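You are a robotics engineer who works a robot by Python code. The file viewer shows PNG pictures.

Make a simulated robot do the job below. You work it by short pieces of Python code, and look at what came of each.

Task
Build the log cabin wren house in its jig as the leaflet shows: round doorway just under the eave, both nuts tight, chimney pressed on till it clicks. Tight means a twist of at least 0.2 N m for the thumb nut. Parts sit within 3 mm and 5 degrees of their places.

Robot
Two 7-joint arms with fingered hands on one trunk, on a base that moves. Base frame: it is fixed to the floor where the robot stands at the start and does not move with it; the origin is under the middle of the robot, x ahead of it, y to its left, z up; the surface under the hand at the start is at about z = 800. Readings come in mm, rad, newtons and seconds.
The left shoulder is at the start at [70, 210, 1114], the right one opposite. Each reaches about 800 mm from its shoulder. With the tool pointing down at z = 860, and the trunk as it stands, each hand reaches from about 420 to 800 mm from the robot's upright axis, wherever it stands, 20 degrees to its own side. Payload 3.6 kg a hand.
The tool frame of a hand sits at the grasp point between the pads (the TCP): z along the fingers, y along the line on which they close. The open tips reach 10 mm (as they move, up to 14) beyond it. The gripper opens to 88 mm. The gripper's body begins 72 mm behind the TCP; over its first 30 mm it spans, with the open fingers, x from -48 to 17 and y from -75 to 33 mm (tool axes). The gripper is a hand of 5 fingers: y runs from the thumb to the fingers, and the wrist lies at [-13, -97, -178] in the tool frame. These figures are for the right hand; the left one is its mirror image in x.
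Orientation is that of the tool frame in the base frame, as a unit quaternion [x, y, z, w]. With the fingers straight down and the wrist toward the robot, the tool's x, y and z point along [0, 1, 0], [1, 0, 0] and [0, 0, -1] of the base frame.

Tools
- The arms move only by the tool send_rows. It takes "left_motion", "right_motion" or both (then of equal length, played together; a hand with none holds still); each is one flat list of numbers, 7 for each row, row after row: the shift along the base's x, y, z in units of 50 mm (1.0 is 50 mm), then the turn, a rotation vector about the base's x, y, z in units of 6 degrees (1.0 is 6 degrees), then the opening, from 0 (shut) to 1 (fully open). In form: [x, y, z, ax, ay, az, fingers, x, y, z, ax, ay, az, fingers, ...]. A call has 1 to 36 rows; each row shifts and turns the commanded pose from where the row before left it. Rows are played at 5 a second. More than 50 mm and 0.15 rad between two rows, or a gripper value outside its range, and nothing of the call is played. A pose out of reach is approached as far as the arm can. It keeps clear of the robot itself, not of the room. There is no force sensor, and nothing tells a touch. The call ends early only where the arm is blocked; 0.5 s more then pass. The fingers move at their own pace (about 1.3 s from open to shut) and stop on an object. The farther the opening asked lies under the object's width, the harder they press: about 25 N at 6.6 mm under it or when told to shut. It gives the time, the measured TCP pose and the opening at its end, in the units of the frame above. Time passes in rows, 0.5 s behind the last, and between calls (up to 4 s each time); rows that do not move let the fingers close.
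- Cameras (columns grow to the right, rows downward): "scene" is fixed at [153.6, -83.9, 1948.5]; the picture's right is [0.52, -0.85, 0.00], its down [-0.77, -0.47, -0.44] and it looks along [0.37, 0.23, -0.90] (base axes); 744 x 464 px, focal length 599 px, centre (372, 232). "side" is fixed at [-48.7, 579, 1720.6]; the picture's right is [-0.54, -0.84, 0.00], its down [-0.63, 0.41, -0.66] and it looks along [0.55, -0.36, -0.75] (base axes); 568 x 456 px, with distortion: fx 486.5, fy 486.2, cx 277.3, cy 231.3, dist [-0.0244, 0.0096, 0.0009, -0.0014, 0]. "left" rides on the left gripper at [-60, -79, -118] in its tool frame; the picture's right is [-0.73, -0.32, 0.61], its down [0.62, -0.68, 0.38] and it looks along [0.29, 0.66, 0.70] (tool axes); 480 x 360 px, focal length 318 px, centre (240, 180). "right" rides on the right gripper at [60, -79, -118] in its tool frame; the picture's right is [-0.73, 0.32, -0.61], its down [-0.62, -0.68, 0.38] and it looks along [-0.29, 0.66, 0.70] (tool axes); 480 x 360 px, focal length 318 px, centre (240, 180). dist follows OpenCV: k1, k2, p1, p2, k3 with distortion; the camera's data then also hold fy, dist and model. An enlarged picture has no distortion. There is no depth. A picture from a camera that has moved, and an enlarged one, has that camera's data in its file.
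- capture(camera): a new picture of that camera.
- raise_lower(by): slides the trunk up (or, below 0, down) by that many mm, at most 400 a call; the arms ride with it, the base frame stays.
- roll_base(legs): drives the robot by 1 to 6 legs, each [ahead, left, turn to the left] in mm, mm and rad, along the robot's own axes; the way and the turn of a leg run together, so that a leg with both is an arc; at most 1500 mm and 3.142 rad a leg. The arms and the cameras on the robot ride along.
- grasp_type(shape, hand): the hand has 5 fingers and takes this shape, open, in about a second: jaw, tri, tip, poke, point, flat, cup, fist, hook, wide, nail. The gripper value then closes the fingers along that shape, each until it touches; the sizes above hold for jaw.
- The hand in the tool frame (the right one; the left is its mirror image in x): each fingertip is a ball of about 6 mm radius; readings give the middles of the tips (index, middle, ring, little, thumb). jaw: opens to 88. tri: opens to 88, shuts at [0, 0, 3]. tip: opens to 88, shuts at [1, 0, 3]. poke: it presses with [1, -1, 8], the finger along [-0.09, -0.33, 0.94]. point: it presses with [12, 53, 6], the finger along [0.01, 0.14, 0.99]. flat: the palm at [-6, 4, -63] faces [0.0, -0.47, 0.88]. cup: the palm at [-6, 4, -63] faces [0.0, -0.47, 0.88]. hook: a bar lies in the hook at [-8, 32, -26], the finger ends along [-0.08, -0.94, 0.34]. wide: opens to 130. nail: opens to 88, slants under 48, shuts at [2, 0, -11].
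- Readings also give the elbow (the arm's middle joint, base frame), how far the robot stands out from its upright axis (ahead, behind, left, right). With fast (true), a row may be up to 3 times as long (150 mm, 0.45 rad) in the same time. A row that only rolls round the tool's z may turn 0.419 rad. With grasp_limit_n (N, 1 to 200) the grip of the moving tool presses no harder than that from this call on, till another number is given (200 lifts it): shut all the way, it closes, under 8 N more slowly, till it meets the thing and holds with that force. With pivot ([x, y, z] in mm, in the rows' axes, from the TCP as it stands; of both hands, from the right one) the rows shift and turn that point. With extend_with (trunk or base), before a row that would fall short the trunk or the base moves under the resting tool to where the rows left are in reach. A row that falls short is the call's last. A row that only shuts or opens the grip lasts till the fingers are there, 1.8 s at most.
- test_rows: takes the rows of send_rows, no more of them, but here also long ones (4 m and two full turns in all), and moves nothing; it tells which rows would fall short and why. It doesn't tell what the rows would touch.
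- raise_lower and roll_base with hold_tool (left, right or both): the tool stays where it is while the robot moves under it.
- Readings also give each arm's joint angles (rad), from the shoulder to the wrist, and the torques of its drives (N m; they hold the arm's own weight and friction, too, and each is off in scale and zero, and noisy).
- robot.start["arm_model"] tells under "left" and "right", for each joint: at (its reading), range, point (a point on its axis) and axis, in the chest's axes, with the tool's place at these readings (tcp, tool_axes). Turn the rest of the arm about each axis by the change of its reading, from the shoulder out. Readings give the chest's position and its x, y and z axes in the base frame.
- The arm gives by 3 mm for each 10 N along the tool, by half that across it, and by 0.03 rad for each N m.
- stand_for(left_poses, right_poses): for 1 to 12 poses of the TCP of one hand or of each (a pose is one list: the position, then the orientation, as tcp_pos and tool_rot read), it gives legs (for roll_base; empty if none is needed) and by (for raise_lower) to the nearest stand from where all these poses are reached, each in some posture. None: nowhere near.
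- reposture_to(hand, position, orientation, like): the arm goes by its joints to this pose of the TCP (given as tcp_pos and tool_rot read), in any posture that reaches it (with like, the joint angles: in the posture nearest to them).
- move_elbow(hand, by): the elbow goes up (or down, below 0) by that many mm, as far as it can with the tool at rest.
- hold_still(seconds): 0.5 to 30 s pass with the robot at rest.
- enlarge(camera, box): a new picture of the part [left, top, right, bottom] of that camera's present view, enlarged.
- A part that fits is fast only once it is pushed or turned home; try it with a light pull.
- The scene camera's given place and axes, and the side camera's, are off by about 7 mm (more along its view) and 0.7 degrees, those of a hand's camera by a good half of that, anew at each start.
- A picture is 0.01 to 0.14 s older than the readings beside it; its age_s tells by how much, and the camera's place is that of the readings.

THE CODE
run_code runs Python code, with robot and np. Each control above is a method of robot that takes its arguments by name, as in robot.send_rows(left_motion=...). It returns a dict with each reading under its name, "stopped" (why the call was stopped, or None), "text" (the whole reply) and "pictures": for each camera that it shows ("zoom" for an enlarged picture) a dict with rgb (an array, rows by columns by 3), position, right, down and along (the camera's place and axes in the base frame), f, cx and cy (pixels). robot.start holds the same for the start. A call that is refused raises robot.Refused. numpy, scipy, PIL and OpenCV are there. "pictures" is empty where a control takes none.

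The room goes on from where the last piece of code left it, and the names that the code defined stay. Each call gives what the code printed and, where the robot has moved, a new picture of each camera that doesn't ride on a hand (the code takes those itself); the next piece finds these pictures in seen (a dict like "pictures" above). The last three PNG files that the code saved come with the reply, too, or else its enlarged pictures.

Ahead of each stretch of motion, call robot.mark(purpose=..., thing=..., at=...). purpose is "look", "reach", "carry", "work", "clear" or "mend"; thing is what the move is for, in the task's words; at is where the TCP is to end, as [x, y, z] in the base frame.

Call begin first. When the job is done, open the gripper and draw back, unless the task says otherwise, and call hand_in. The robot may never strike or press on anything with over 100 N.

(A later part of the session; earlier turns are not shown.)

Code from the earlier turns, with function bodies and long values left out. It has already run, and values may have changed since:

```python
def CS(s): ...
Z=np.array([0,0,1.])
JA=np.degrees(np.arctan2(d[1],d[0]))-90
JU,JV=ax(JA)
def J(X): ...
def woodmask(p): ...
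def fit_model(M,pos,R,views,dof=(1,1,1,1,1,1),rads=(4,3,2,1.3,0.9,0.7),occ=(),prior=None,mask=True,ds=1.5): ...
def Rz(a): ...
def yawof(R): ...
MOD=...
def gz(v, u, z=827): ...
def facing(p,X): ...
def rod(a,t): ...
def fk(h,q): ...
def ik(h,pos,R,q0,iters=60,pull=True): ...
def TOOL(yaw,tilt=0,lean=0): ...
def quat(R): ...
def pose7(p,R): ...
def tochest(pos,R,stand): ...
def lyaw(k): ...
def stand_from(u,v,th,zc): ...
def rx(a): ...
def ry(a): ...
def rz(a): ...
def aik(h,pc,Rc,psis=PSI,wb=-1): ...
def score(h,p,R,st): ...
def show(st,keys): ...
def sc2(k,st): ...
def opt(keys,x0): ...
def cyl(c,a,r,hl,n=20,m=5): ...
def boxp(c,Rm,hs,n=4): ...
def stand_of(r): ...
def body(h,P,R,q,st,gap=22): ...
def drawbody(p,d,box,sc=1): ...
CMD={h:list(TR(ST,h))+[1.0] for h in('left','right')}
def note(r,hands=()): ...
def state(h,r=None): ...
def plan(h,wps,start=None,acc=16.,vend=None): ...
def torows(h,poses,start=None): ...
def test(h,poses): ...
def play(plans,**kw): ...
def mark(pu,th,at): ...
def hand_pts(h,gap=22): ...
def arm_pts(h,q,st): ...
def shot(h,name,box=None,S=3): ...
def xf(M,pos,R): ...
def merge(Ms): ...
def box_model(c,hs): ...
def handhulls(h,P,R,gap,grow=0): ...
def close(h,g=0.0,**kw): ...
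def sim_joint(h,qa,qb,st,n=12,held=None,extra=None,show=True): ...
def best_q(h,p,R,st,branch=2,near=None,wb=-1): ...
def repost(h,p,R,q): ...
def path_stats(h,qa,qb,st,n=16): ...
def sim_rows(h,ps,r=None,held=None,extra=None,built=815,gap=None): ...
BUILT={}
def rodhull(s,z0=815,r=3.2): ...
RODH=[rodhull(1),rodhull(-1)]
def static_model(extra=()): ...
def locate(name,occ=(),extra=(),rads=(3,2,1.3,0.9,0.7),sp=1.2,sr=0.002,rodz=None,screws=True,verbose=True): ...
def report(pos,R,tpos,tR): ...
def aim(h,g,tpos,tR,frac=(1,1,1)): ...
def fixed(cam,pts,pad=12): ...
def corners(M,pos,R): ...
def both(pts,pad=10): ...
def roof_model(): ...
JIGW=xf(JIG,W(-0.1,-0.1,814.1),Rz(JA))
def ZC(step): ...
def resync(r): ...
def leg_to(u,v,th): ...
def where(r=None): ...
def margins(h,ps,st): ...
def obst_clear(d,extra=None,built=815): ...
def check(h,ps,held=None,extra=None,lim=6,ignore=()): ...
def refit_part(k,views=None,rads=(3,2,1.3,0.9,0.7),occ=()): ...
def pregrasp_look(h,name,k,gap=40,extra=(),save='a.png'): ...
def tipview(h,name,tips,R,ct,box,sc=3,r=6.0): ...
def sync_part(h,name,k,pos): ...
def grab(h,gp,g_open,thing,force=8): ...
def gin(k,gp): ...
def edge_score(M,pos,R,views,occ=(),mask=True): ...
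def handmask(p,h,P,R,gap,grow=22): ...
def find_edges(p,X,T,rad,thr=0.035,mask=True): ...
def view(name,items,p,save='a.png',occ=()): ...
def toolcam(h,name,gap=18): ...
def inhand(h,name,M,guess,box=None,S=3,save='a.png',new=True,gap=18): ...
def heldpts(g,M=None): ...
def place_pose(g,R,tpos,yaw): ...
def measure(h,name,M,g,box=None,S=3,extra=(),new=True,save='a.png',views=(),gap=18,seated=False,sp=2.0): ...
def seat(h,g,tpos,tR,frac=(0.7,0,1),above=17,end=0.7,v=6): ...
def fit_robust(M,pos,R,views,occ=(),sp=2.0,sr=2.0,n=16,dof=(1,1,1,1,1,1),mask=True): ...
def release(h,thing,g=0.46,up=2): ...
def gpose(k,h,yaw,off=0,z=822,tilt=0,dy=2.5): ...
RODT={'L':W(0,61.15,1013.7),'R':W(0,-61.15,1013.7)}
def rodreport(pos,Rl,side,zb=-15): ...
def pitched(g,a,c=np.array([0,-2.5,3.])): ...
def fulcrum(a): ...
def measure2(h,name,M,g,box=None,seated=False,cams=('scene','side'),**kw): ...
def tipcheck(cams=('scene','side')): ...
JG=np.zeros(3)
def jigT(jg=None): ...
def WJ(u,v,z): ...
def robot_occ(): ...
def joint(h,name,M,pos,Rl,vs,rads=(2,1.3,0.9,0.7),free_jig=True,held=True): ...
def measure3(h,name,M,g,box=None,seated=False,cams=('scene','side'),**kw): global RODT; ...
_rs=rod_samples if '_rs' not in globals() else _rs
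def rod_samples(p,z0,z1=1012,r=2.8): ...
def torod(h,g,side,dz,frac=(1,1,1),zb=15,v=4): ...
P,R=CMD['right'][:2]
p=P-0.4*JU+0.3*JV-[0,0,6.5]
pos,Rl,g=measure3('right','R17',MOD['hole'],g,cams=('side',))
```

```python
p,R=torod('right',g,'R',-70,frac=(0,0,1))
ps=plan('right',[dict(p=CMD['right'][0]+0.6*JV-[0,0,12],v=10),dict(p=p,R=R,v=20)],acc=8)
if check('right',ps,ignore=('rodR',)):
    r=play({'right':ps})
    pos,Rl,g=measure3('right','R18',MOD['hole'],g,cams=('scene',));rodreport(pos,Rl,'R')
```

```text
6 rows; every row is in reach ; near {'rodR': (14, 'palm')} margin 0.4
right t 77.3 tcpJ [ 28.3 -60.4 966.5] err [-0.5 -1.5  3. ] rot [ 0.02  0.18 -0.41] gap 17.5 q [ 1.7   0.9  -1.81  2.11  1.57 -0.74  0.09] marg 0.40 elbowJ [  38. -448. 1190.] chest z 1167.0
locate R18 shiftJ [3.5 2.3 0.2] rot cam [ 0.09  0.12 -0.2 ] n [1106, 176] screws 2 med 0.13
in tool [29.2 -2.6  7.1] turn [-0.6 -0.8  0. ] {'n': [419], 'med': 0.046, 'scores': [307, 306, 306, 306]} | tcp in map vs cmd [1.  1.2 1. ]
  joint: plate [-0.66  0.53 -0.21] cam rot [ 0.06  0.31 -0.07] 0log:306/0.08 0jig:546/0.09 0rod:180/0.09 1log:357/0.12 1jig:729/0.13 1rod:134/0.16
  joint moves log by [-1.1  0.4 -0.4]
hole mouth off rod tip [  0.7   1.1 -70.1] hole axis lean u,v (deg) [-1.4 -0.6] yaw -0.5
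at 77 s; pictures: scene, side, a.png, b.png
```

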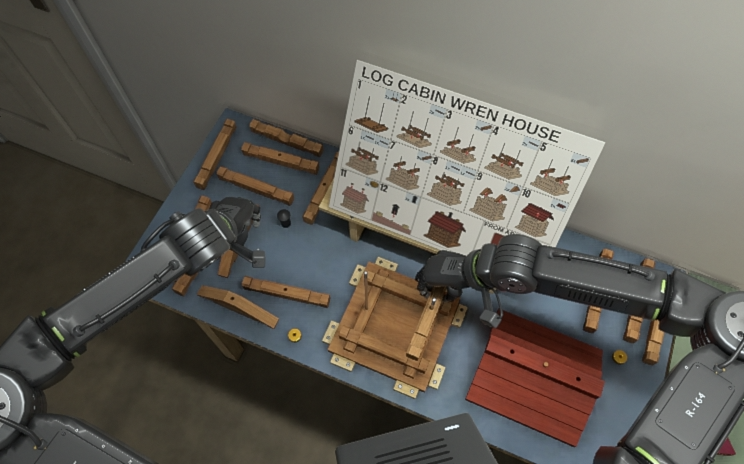

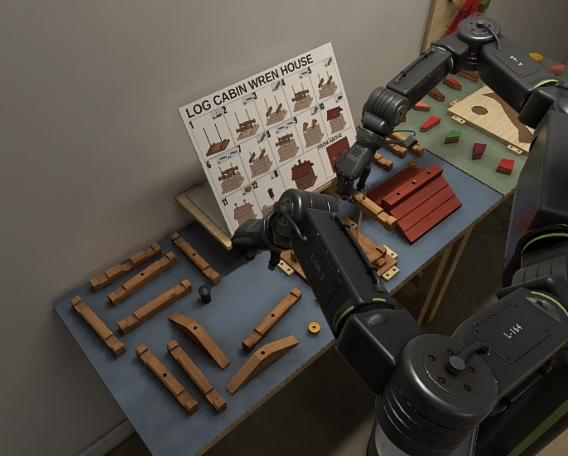

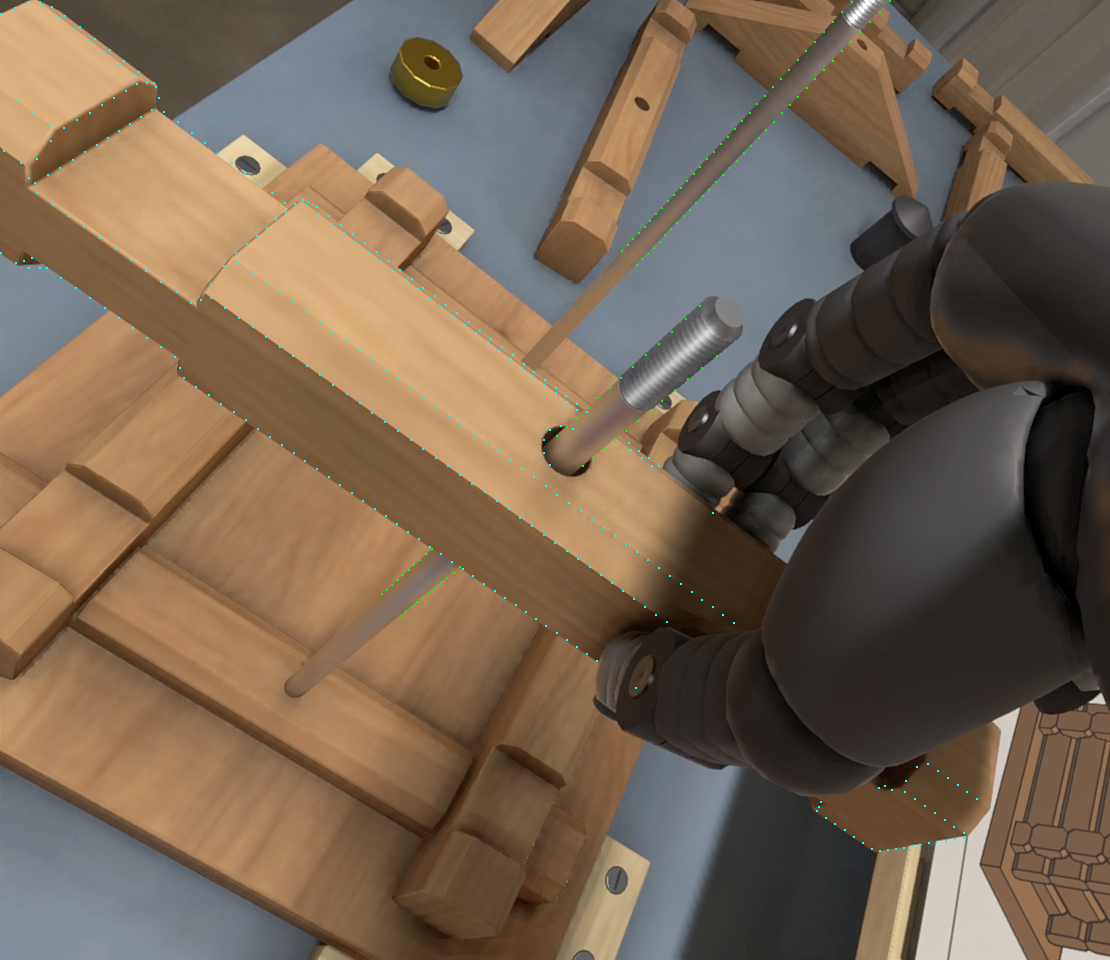

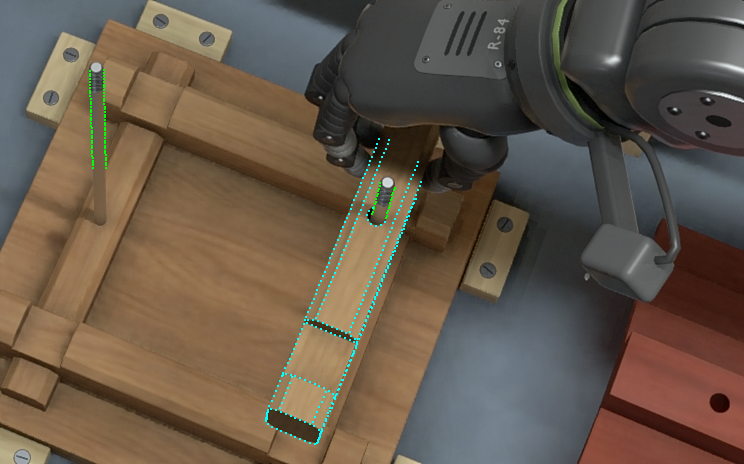

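```python
def refit_built(keys,views,occ=()):
    Rj,tj=jigT()
    for k in keys:
        M,pos,R=BUILT[k];others=merge([JIGW]+[xf(*v) for kk,v in BUILT.items() if kk!=k]);oc=xf(others,tj,Rj)['H']+RODH+list(occ)
        a,B,info=fit_model(M,Rj@pos+tj,Rj@R,views,dof=(1,1,0,0,0,1),rads=(2,1.3,0.9,0.7),occ=oc,prior=(1.5,0.02))
        a=Rj.T@(a-tj);B=Rj.T@B;BUILT[k]=(M,a,B);print('  ',k,'lies at',J(a).round(1),'yaw',round((yawof(B)-JA+45)%90-45,2),info)
def notch_target(ka,kb,side,z):
    """pose for a log laid across built logs ka,kb in their notches on that side (a direction in the jig)"""
    Rj,tj=jigT();N=[]
    for k in(ka,kb):
        M,pos,R=BUILT[k];a=R[:,0]*np.sign(R[:,0]@side);N.append(Rj@(pos+61.1*a)+tj)
    c=(N[0]+N[1])/2;c[2]=z;d=N[0]-N[1];return c,Rz(np.degrees(np.arctan2(d[1],d[0])))
def ends(pos,Rl,tp,tR):
    if Rl[:,0]@tR[:,0]<0: Rl=Rl@Rz(180)
    o=[]
    for s in(1,-1):
        e=tR.T@(pos+s*61.1*Rl[:,0]-7.25*Rl[:,2]-(tp+s*61.1*tR[:,0]-7.25*Z));o.append('J%s: along %.1f across %.1f up %.1f'%(J(tp+s*61.1*tR[:,0])[:2].round(0),*e))
    print('   notch ends |',' | '.join(o),'| roll %.1f'%np.degrees(np.arcsin(Rl[2,1])))
p,R=torod('right',g,'R',ZC(3)+18-15-1013.7,frac=(0.5,0.5,1))
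ps=plan('right',[dict(p=p,R=R,v=22)],acc=8)
if check('right',ps,ignore=('rodR',)):
    r=play({'right':ps})
    pos,Rl,g=measure3('right','R19',MOD['hole'],g,cams=('scene',));rodreport(pos,Rl,'R')
    refit_built(['H','J'],[CS('R19')],occ=xf(MOD['hole'],pos,Rl)['H'])
    tp,tR=notch_target('H','J',-JV,ZC(3));ends(pos,Rl,tp,tR);print(J(tp),J(RODT['R']))
```

```text
8 rows; every row is in reach ; near {'rodR': (11, 'palm')} margin 0.42
right t 79.4 tcpJ [ 27.5 -60.3 867.6] err [-0.6 -2.   0.9] rot [-0.07  0.22 -0.14] gap 17.6 q [ 1.51  0.84 -1.91  2.02  1.37 -0.58  0.09] marg 0.50 elbowJ [  44. -432. 1146.] chest z 1165.8
locate R19 shiftJ [ 2.6  2.4 -2.4] rot cam [ 0.12 -0.01 -0.11] n [886, 91] screws 0 med 0.17
in tool [29.  -2.4  7.9] turn [ 0.4 -1.3 -0.1] {'n': [442], 'med': 0.049, 'scores': [330, 330, 330, 330]} | tcp in map vs cmd [ 1.2  0.1 -1. ]
  joint: plate [-0.69  0.48 -0.25] cam rot [ 0.1   0.26 -0.05] 0log:324/0.07 0jig:434/0.12 0rod:93/0.10 1log:354/0.11 1jig:633/0.11 1rod:186/0.15
  joint moves log by [-1.   0.6 -0.4]
hole mouth off rod tip [   0.4    0.7 -169.5] hole axis lean u,v (deg) [-2.4 -0.7] yaw -0.2
   H lies at [ 61.5  -0.2 829.1] yaw -0.2 {'n': [140], 'med': 0.077}
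   J lies at [-61.4  -0.6 829.1] yaw 0.08 {'n': [406], 'med': 0.125}
   notch ends | J[ 60. -61.]: along 0.1 across 0.8 up 18.2 | J[-62. -61.]: along 0.2 across 1.2 up 13.0 | roll 0.7
[ -0.976 -61.023 843.6  ] [  -0.956  -60.669 1013.7  ]
at 79 s; pictures: scene, side, a.png, b.png
```

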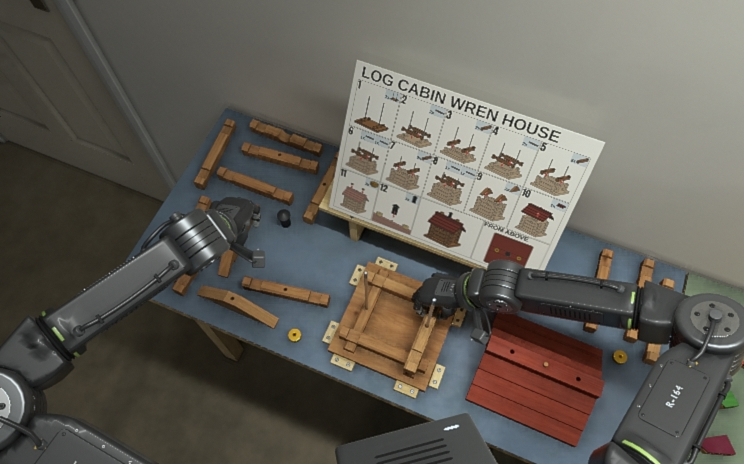

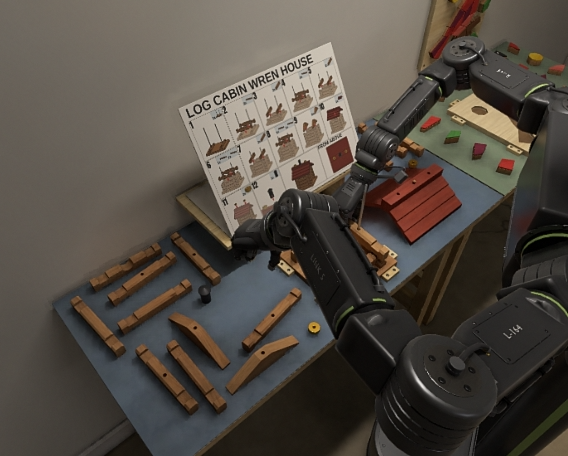

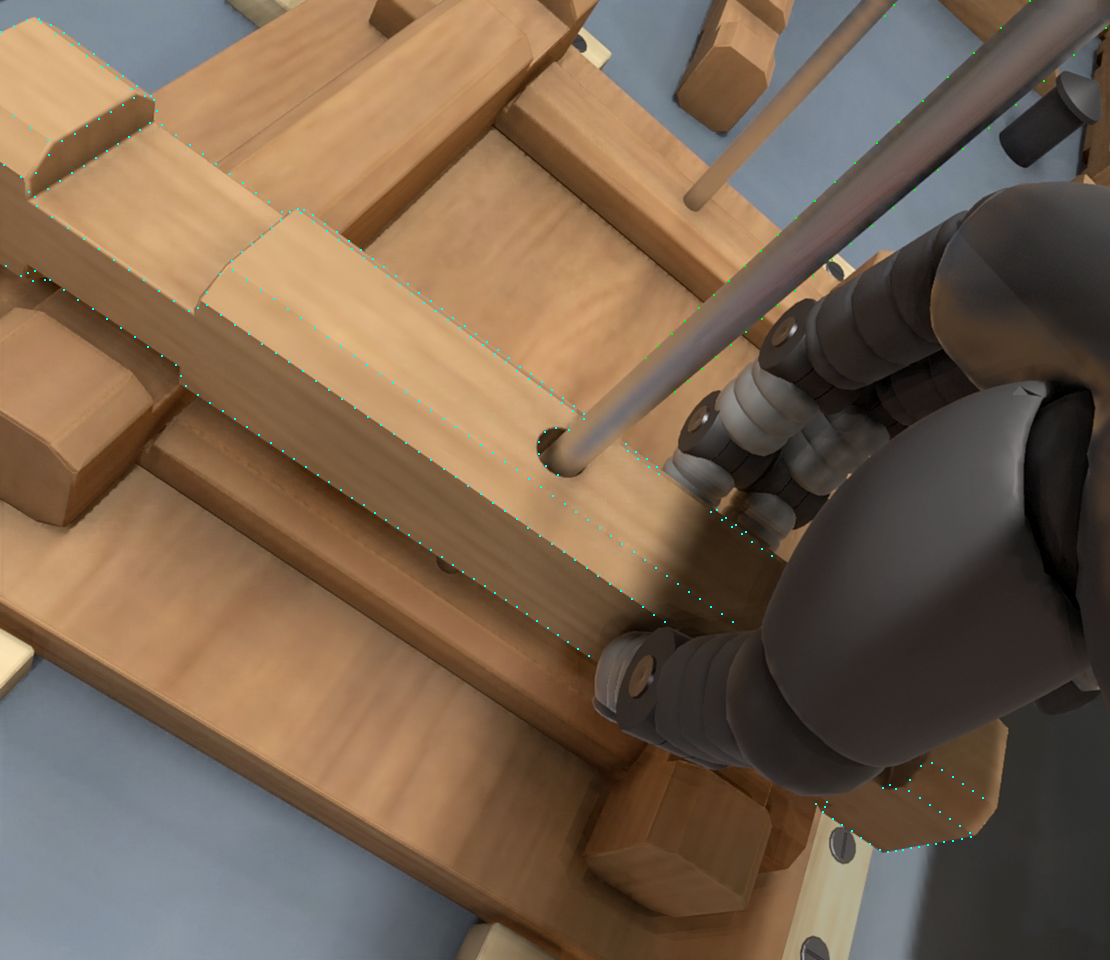

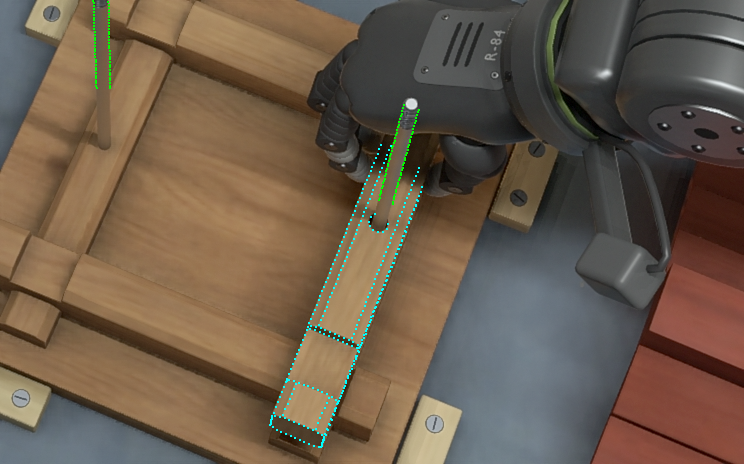

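```python
p,R=aim('right',g,tp+[0,0,11],tR,(0.5,0.6,1))
ps=plan('right',[dict(p=p,R=R,v=3),dict(p=p-[0,0,10],v=4)],acc=5);r=play({'right':ps})
pos,Rl,g=measure3('right','R20',MOD['hole'],g,cams=('scene',),seated=True);ends(pos,Rl,tp,tR)
```

```text
right t 80.9 tcpJ [ 27.4 -61.8 855.9] err [-0.9 -3.   6.3] rot [0.25 0.02 0.14] gap 17.5 q [ 1.49  0.83 -1.92  1.98  1.42 -0.56  0.03] marg 0.53 elbowJ [  46. -434. 1140.] chest z 1166.7
locate R20 shiftJ [ 2.8  2.7 -0.4] rot cam [ 0.12 -0.08  0.  ] n [774, 84] screws 0 med 0.12
in tool [28.6 -1.4  7.8] turn [ 1.8 -1.4  0.8] {'n': [420], 'med': 0.045, 'scores': [315, 314, 314, 314]} | tcp in map vs cmd [ 1.2 -1.2  4.5]
  joint: plate [-0.62  0.5  -0.26] cam rot [0.11 0.13 0.18] 0log:316/0.09 0jig:387/0.09 0rod:84/0.09 1log:351/0.14 1jig:590/0.11 1rod:183/0.17
  joint moves log by [-1.1  0.5 -0.3]
   notch ends | J[ 60. -61.]: along -0.0 across -1.3 up 7.8 | J[-62. -61.]: along 0.1 across 0.6 up 2.0 | roll -1.0
at 81 s; pictures: scene, side, a.png, b.png
```

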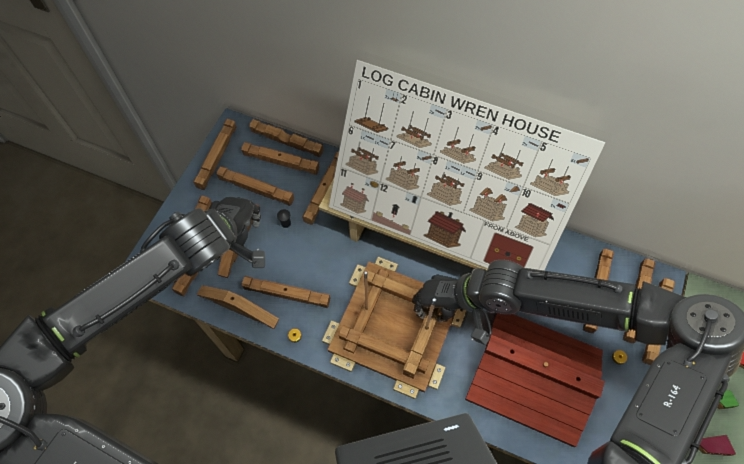

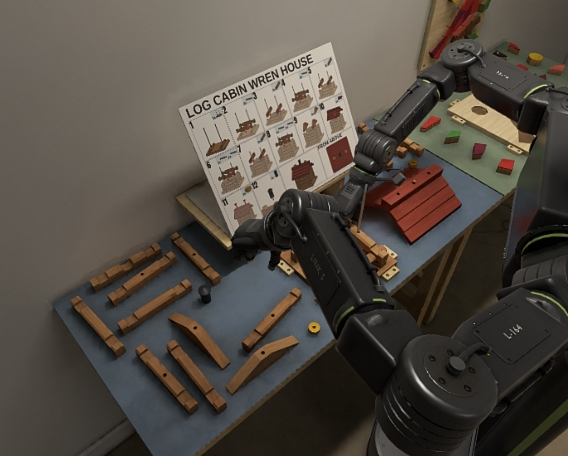

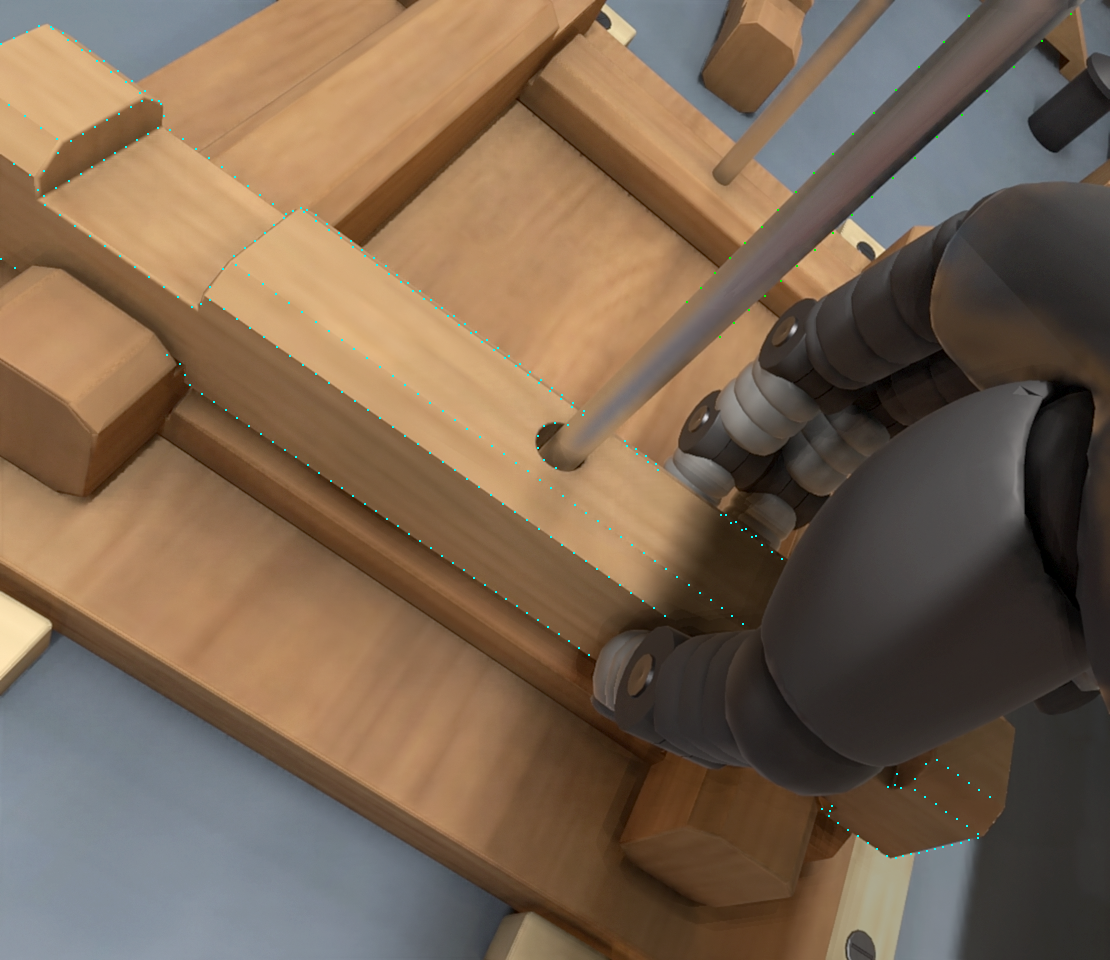

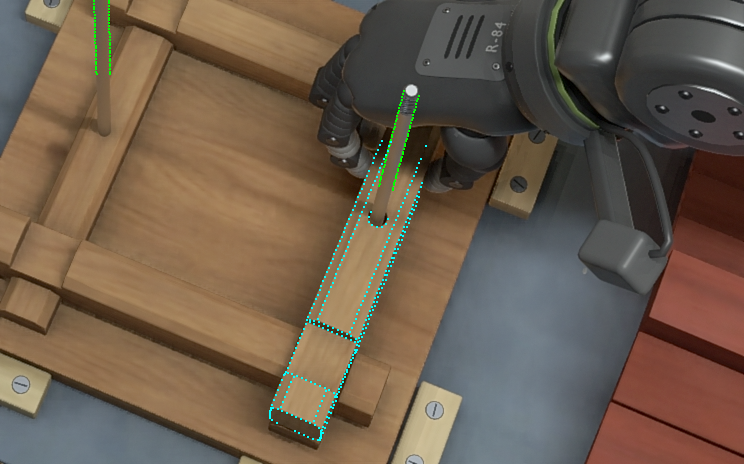

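```python
P,R=CMD['right'][:2];R2=Rz(0.5)@R
r=play({'right':[(P+[0,0,3.5]+0.4*JV,R2,0),(P+[0,0,3.5]+1.4*JV,R2,0),(P+[0,0,2]+1.5*JV,R2,0),(P+[0,0,0]+1.2*JV,R2,0),(P+[0,0,-1]+1.1*JV,R2,0)]})
pos,Rl,g=measure3('right','R21',MOD['hole'],g,cams=('scene',),seated=True);ends(pos,Rl,tp,tR)
```

```text
right t 82.1 tcpJ [ 28.4 -61.  855.7] err [ 0.3 -2.2  3.1] rot [0.16 0.03 0.11] gap 17.7 q [ 1.48  0.83 -1.92  1.97  1.43 -0.57  0.  ] marg 0.54 elbowJ [  42. -429. 1136.] chest z 1165.8
locate R21 shiftJ [ 2.1  2.7 -0.4] rot cam [ 0.13 -0.03 -0.1 ] n [763, 84] screws 0 med 0.12
in tool [29.  -1.8  7. ] turn [2.8 0.7 0.6] {'n': [434], 'med': 0.061, 'scores': [321, 321, 321, 321]} | tcp in map vs cmd [ 1.4 -0.1  0.5]
  joint: plate [-0.62  0.53 -0.26] cam rot [0.12 0.18 0.04] 0log:317/0.09 0jig:384/0.10 0rod:84/0.09 1log:358/0.11 1jig:584/0.10 1rod:183/0.14
  joint moves log by [-1.1  0.5 -0.3]
   notch ends | J[ 60. -61.]: along 0.1 across -1.1 up 7.4 | J[-62. -61.]: along 0.2 across 0.8 up 2.2 | roll -3.5
at 82 s; pictures: scene, side, a.png, b.png
```

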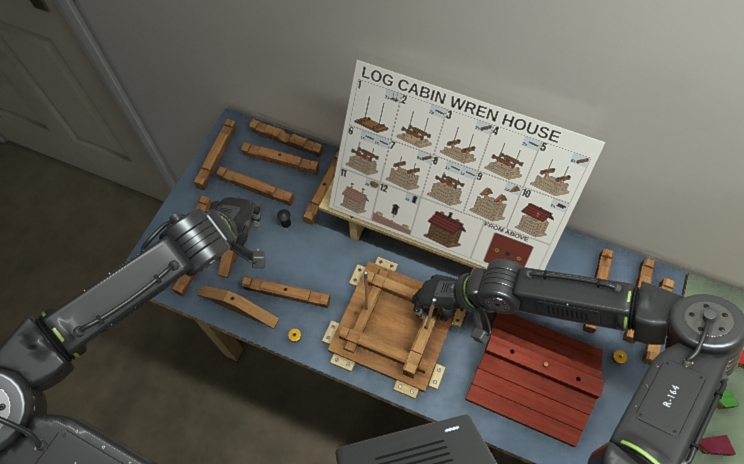

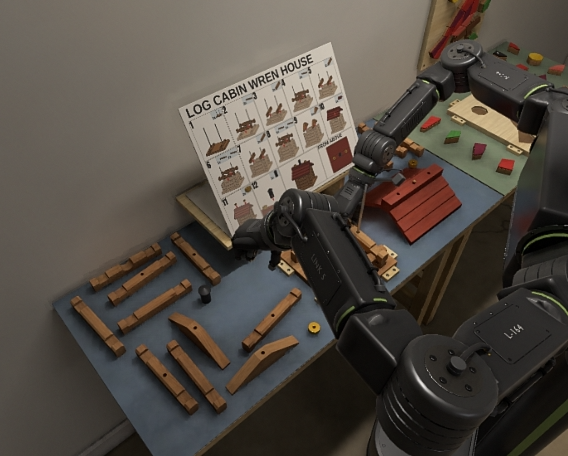

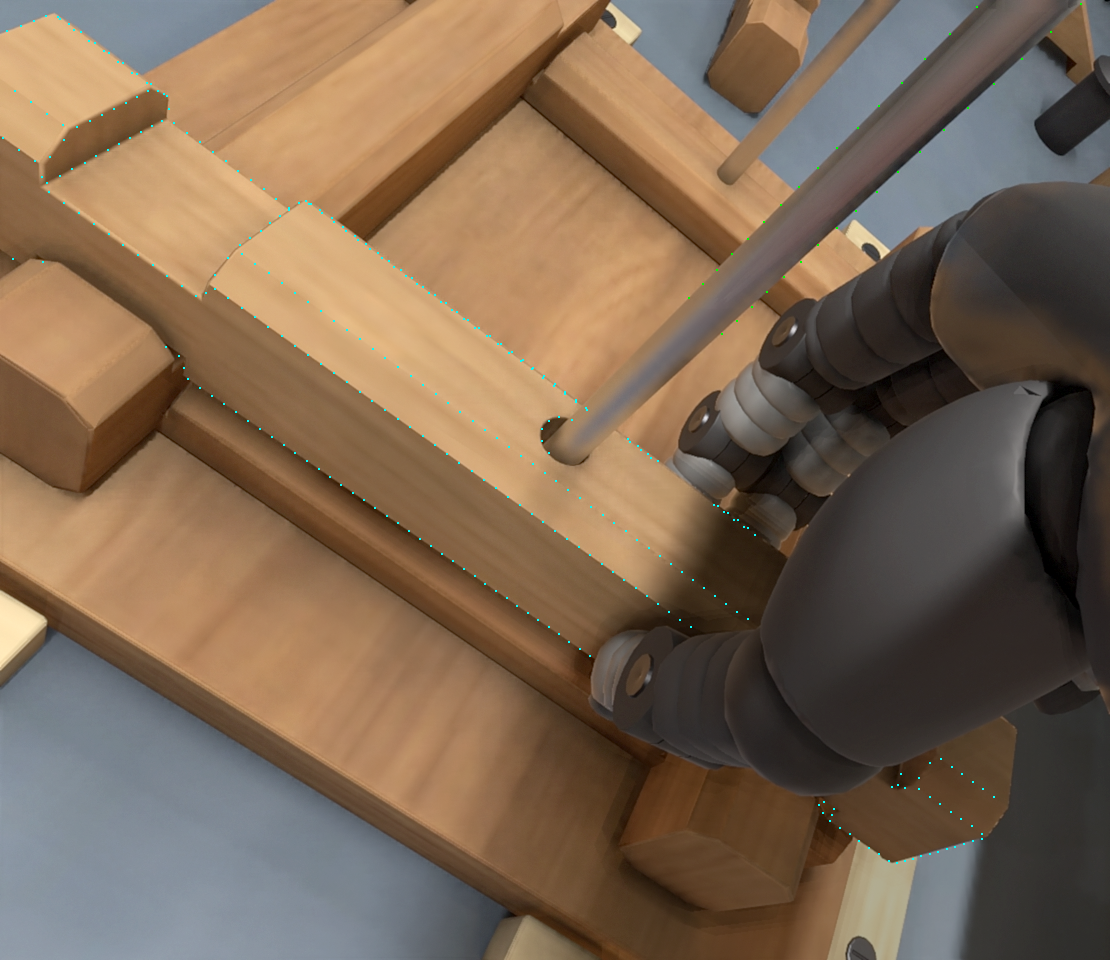

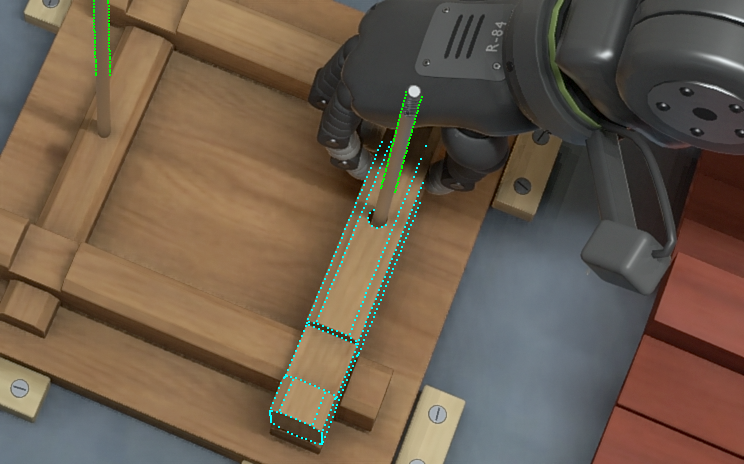

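```python
P,R=CMD['right'][:2]
r=play({'right':[(P+[0,0,4],R,0),(P+[0,0,7.5]+0.3*JV,R,0),(P+[0,0,8]+0.5*JV,R,0)]})
pos,Rl,g=measure3('right','R22',MOD['hole'],g,cams=('scene',),seated=True);ends(pos,Rl,tp,tR)
```

```text
right t 83.0 tcpJ [ 28.6 -59.6 858.9] err [ 0.3 -1.5 -1.6] rot [0.16 0.15 0.11] gap 17.0 q [ 1.49  0.83 -1.91  1.98  1.44 -0.58  0.01] marg 0.53 elbowJ [  46. -436. 1139.] chest z 1167.1
locate R22 shiftJ [ 1.9  3.2 -0.6] rot cam [ 0.1 -0.1 -0.1] n [803, 87] screws 0 med 0.13
in tool [28.6 -1.8  8.3] turn [-0.6 -0.8 -1.6] {'n': [433], 'med': 0.055, 'scores': [310, 310, 310, 310]} | tcp in map vs cmd [ 1.3 -0.4 -3.7]
  joint: plate [-0.58  0.59 -0.22] cam rot [0.05 0.01 0.01] 0log:310/0.08 0jig:404/0.08 0rod:86/0.08 1log:350/0.11 1jig:590/0.11 1rod:187/0.15
  joint moves log by [-1.1  0.5 -0. ]
   notch ends | J[ 60. -61.]: along 0.4 across 0.7 up 11.2 | J[-62. -61.]: along 0.6 across -0.4 up 3.6 | roll -2.8
at 83 s; pictures: scene, side, a.png, b.png
```

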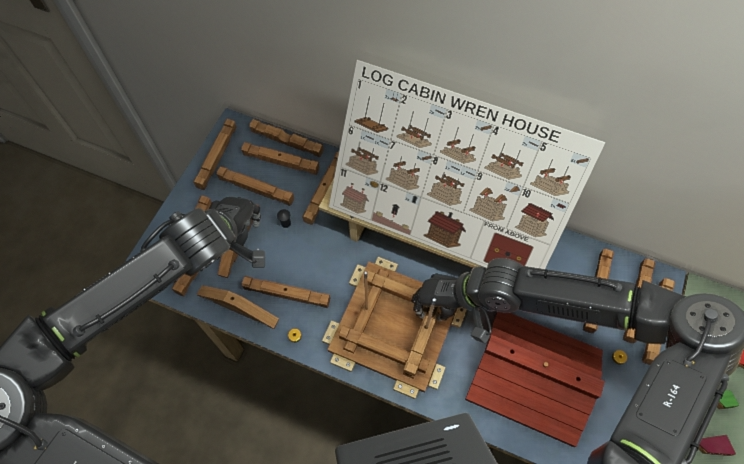

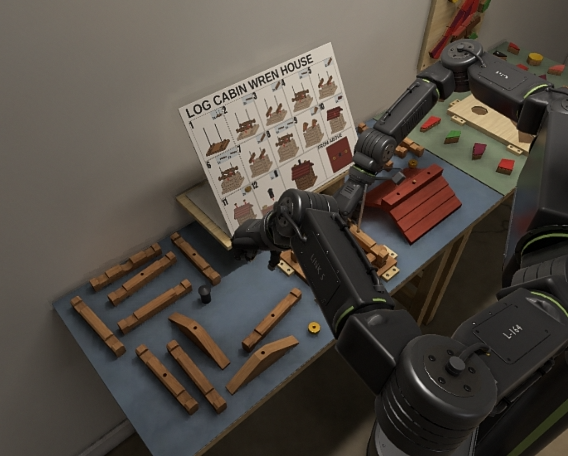

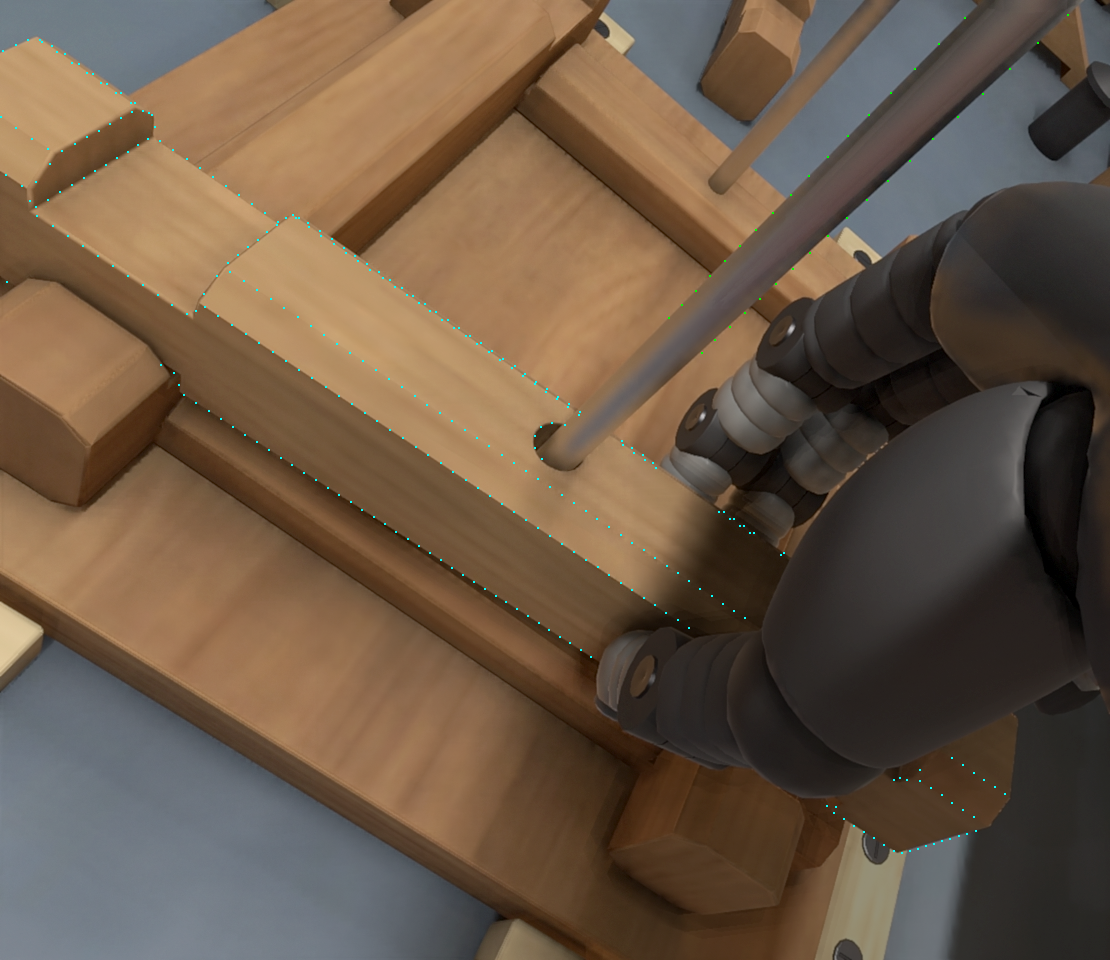

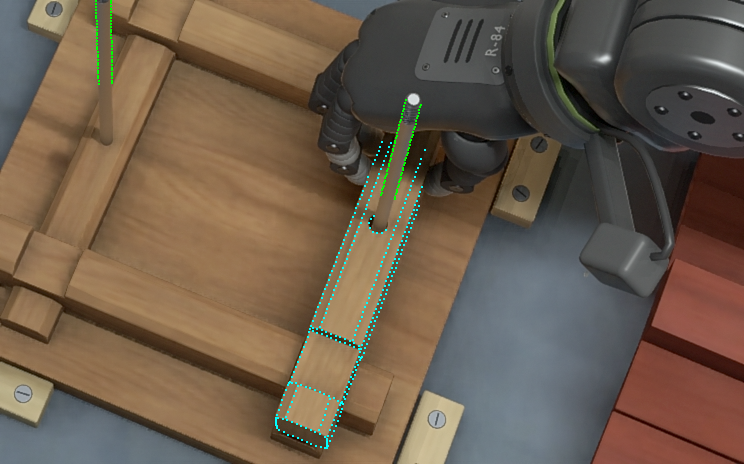

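```python
P,R=CMD['right'][:2]
r=play({'right':plan('right',[dict(p=P-[0,0,10]+0.1*JV,v=3)],acc=4)})
pos,Rl,g=measure3('right','R23',MOD['hole'],g,cams=('scene',),seated=True);ends(pos,Rl,tp,tR)
```

```text
right t 84.4 tcpJ [ 27.9 -60.6 852.9] err [-0.7 -2.6  6.2] rot [0.39 0.02 0.1 ] gap 17.4 q [ 1.49  0.82 -1.93  1.97  1.43 -0.55  0.01] marg 0.54 elbowJ [  47. -433. 1138.] chest z 1165.7
locate R23 shiftJ [ 1.5  2.9 -0.4] rot cam [0.08 0.02 0.  ] n [759, 81] screws 0 med 0.14
in tool [28.7 -2.4  4.5] turn [-5.8  1.4 -1.4] {'n': [424], 'med': 0.045, 'scores': [335, 335, 335, 335]} | tcp in map vs cmd [ 0.7 -0.4  4.2]
  joint: plate [-0.54  0.62 -0.22] cam rot [0.02 0.14 0.12] 0log:316/0.07 0jig:381/0.10 0rod:83/0.10 1log:351/0.10 1jig:594/0.11 1rod:184/0.18
  joint moves log by [-1.1  0.5 -0.1]
   notch ends | J[ 60. -61.]: along 0.4 across 1.5 up 7.9 | J[-62. -61.]: along 0.6 across -0.2 up 2.6 | roll 2.9
at 84 s; pictures: scene, side, a.png, b.png
```

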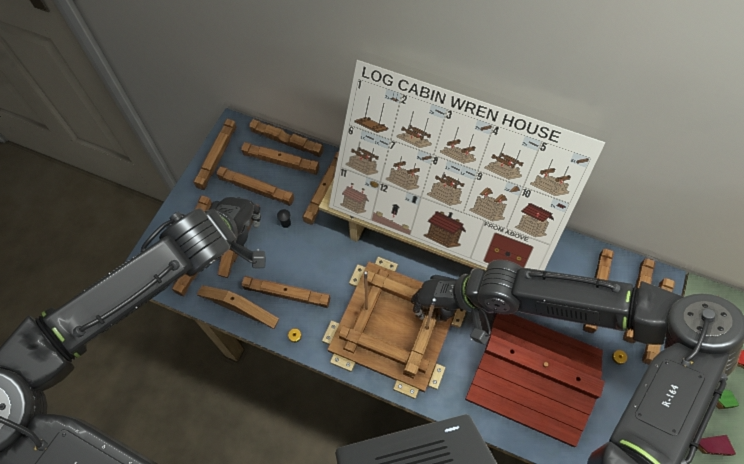

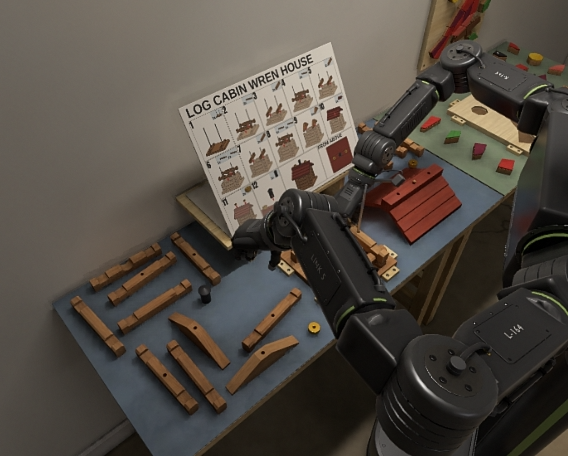

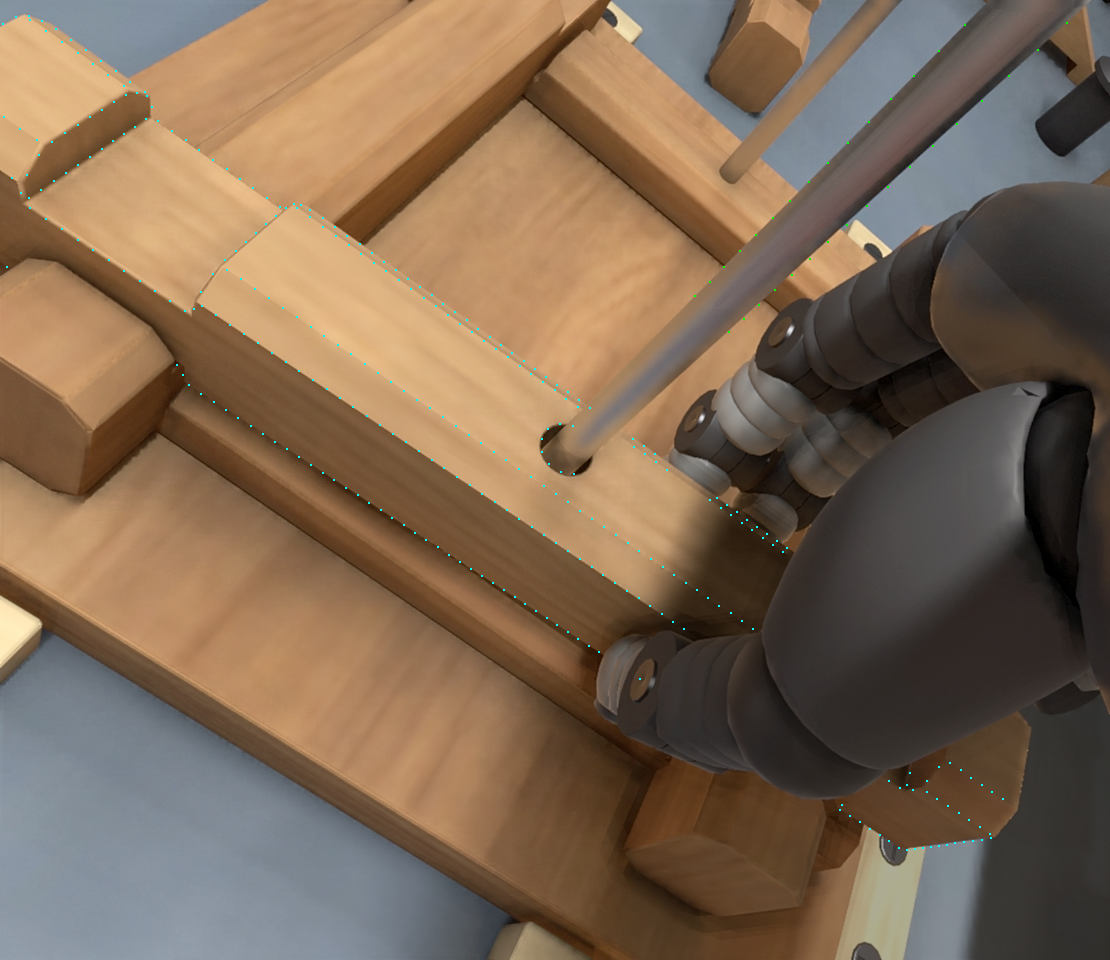

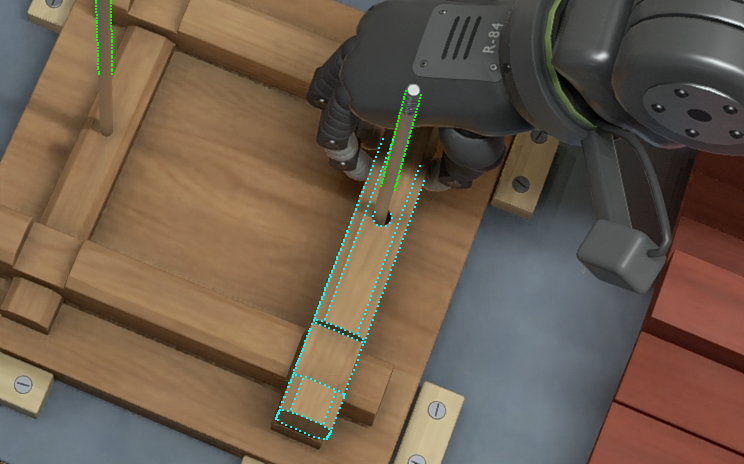

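```python
P,R=CMD['right'][:2];gl=0.275
r=play({'right':[(P+[0,0,3.5],R,gl),(P+[0,0,4],R,gl),(P+[0,0,4]-1.2*JV,R,gl),(P+[0,0,3.5]-2.4*JV,R,gl),(P+[0,0,3]-3.2*JV,R,gl)]});print(r['right_fingertips'])
pos,Rl,g=measure3('right','R24',MOD['hole'],(R.T@(tp+[0,0,2]-CMD['right'][0]),R.T@tR),cams=('scene',),seated=True,gap=24,sp=3);ends(pos,Rl,tp,tR)
```

```text
right t 85.9 tcpJ [ 29.3 -63.3 854.9] err [ 1.1 -2.2  1.1] rot [0.16 0.15 0.11] gap 23.1 q [ 1.49  0.83 -1.93  1.98  1.44 -0.56  0.  ] marg 0.54 elbowJ [  46. -434. 1140.] chest z 1166.8
[[6.7, 17.7, 3.1], [-7.7, 18.2, 2.7], [-21.1, -5.9, -49.6], [-29.8, -7.4, -53.3], [-0.4, -18.8, 2.9]]
locate R24 shiftJ [ 1.2  3.2 -0.6] rot cam [-0.   -0.04 -0.07] n [762, 78] screws 0 med 0.12
in tool [29.1  0.6  4.7] turn [-2.9 -2.4 -1.2] {'n': [403], 'med': 0.03, 'scores': [302, 302, 301, 301]} | tcp in map vs cmd [ 1.5 -0.2 -2.4]
  joint: plate [-0.52  0.62 -0.2 ] cam rot [-0.07  0.04  0.04] 0log:292/0.06 0jig:373/0.09 0rod:80/0.09 1log:352/0.09 1jig:579/0.11 1rod:182/0.18
  joint moves log by [-1.   0.6 -0.2]
   notch ends | J[ 60. -61.]: along 0.5 across 1.3 up 8.1 | J[-62. -61.]: along 0.6 across -0.2 up 2.6 | roll 2.7
at 86 s; pictures: scene, side, a.png, b.png
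```

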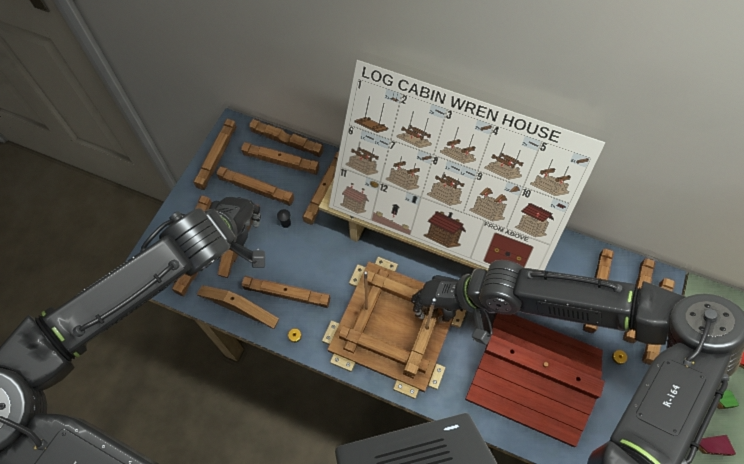

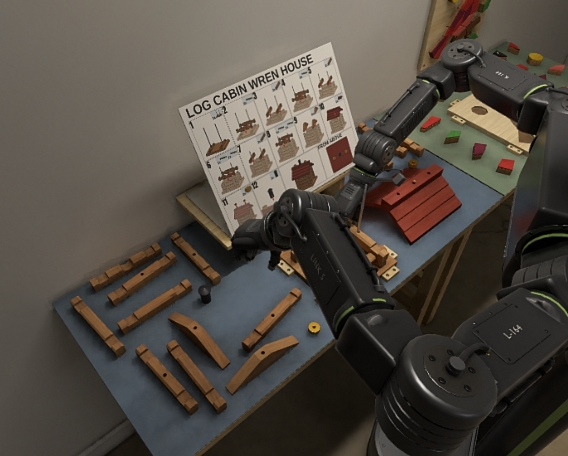

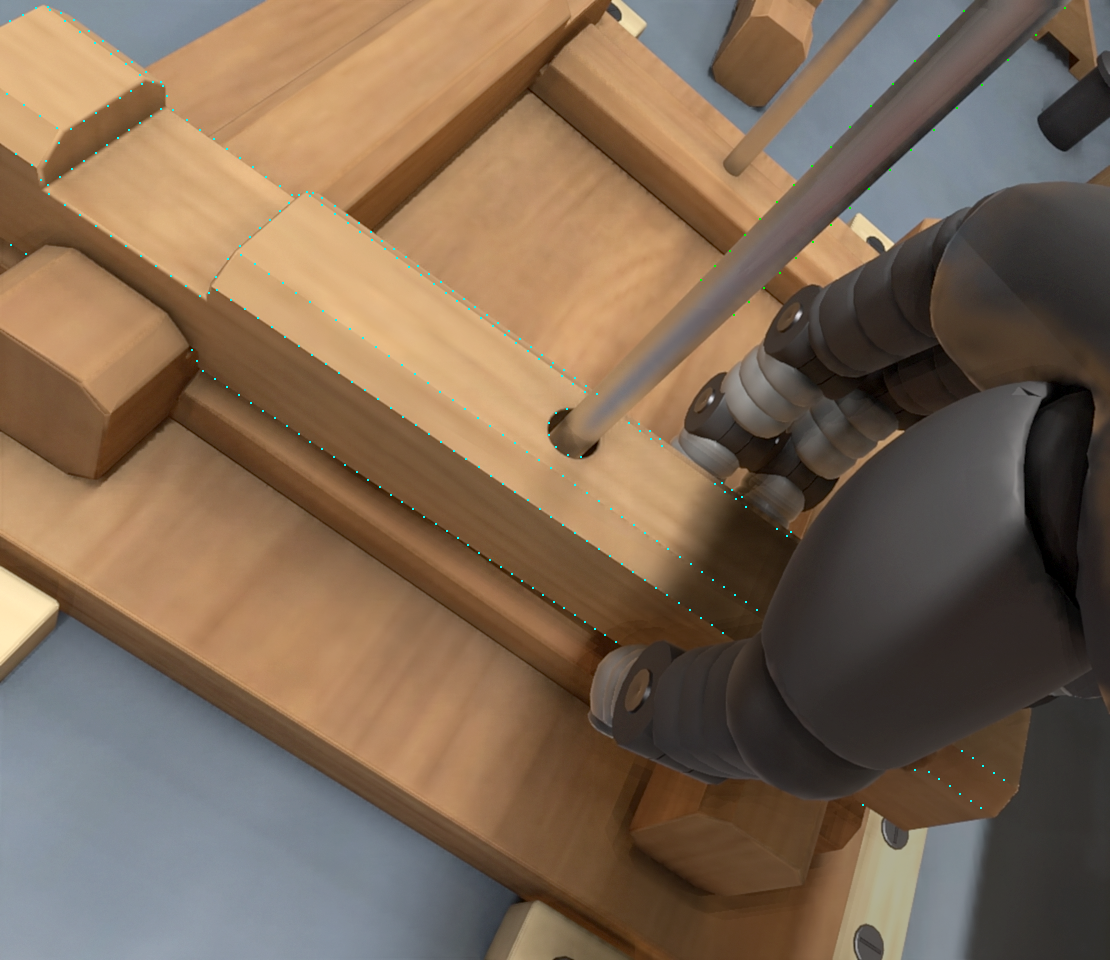

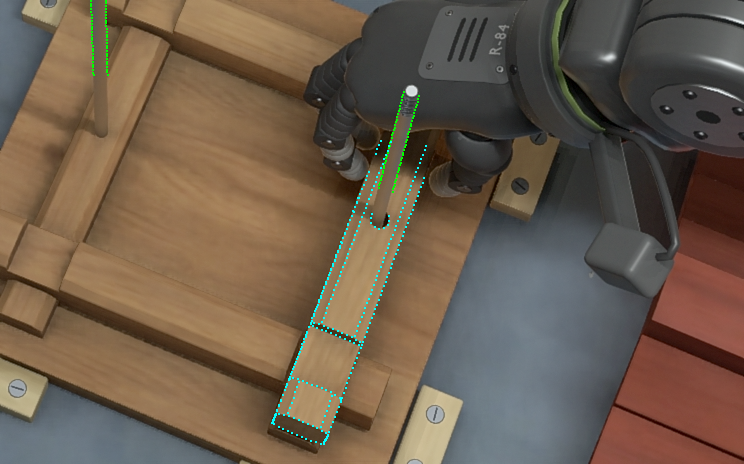

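```python
P,R=CMD['right'][:2]
r=play({'right':[(P-0.8*JV,R,gl),(P-1.6*JV,R,gl),(P-2.4*JV,R,gl)]});print(r['right_fingertips'])
pos,Rl,g=measure3('right','R25',MOD['hole'],(R.T@(tp+[0,0,2]-CMD['right'][0]),R.T@tR),cams=('scene',),seated=True,gap=24,sp=3);ends(pos,Rl,tp,tR)
```

```text
right t 86.9 tcpJ [ 27.8 -66.6 854.1] err [-1.  -3.5  2.7] rot [0.16 0.03 0.11] gap 23.3 q [ 1.49  0.84 -1.93  1.98  1.43 -0.56  0.  ] marg 0.53 elbowJ [  45. -437. 1135.] chest z 1166.8
[[6.9, 19.0, 4.1], [-7.7, 18.2, 2.7], [-21.5, -5.8, -48.1], [-30.7, -6.7, -52.3], [-0.4, -18.8, 2.9]]
locate R25 shiftJ [ 1.6  3.  -1. ] rot cam [ 0.07 -0.04 -0.08] n [736, 81] screws 1 med 0.14
in tool [27.9  1.9  8.6] turn [-0.5  0.1  0.1] {'n': [404], 'med': 0.029, 'scores': [307, 303, 303, 303]} | tcp in map vs cmd [ 0.6 -0.4 -0.3]
  joint: plate [-0.51  0.63 -0.19] cam rot [0.07 0.09 0.05] 0log:301/0.08 0jig:373/0.08 0rod:81/0.10 1log:354/0.11 1jig:584/0.11 1rod:186/0.18
  joint moves log by [-1.   0.9 -0.5]
   notch ends | J[ 60. -61.]: along 0.6 across -0.4 up 0.8 | J[-62. -61.]: along 0.6 across 0.1 up 0.8 | roll 0.9
at 87 s; pictures: scene, side, a.png, b.png
```

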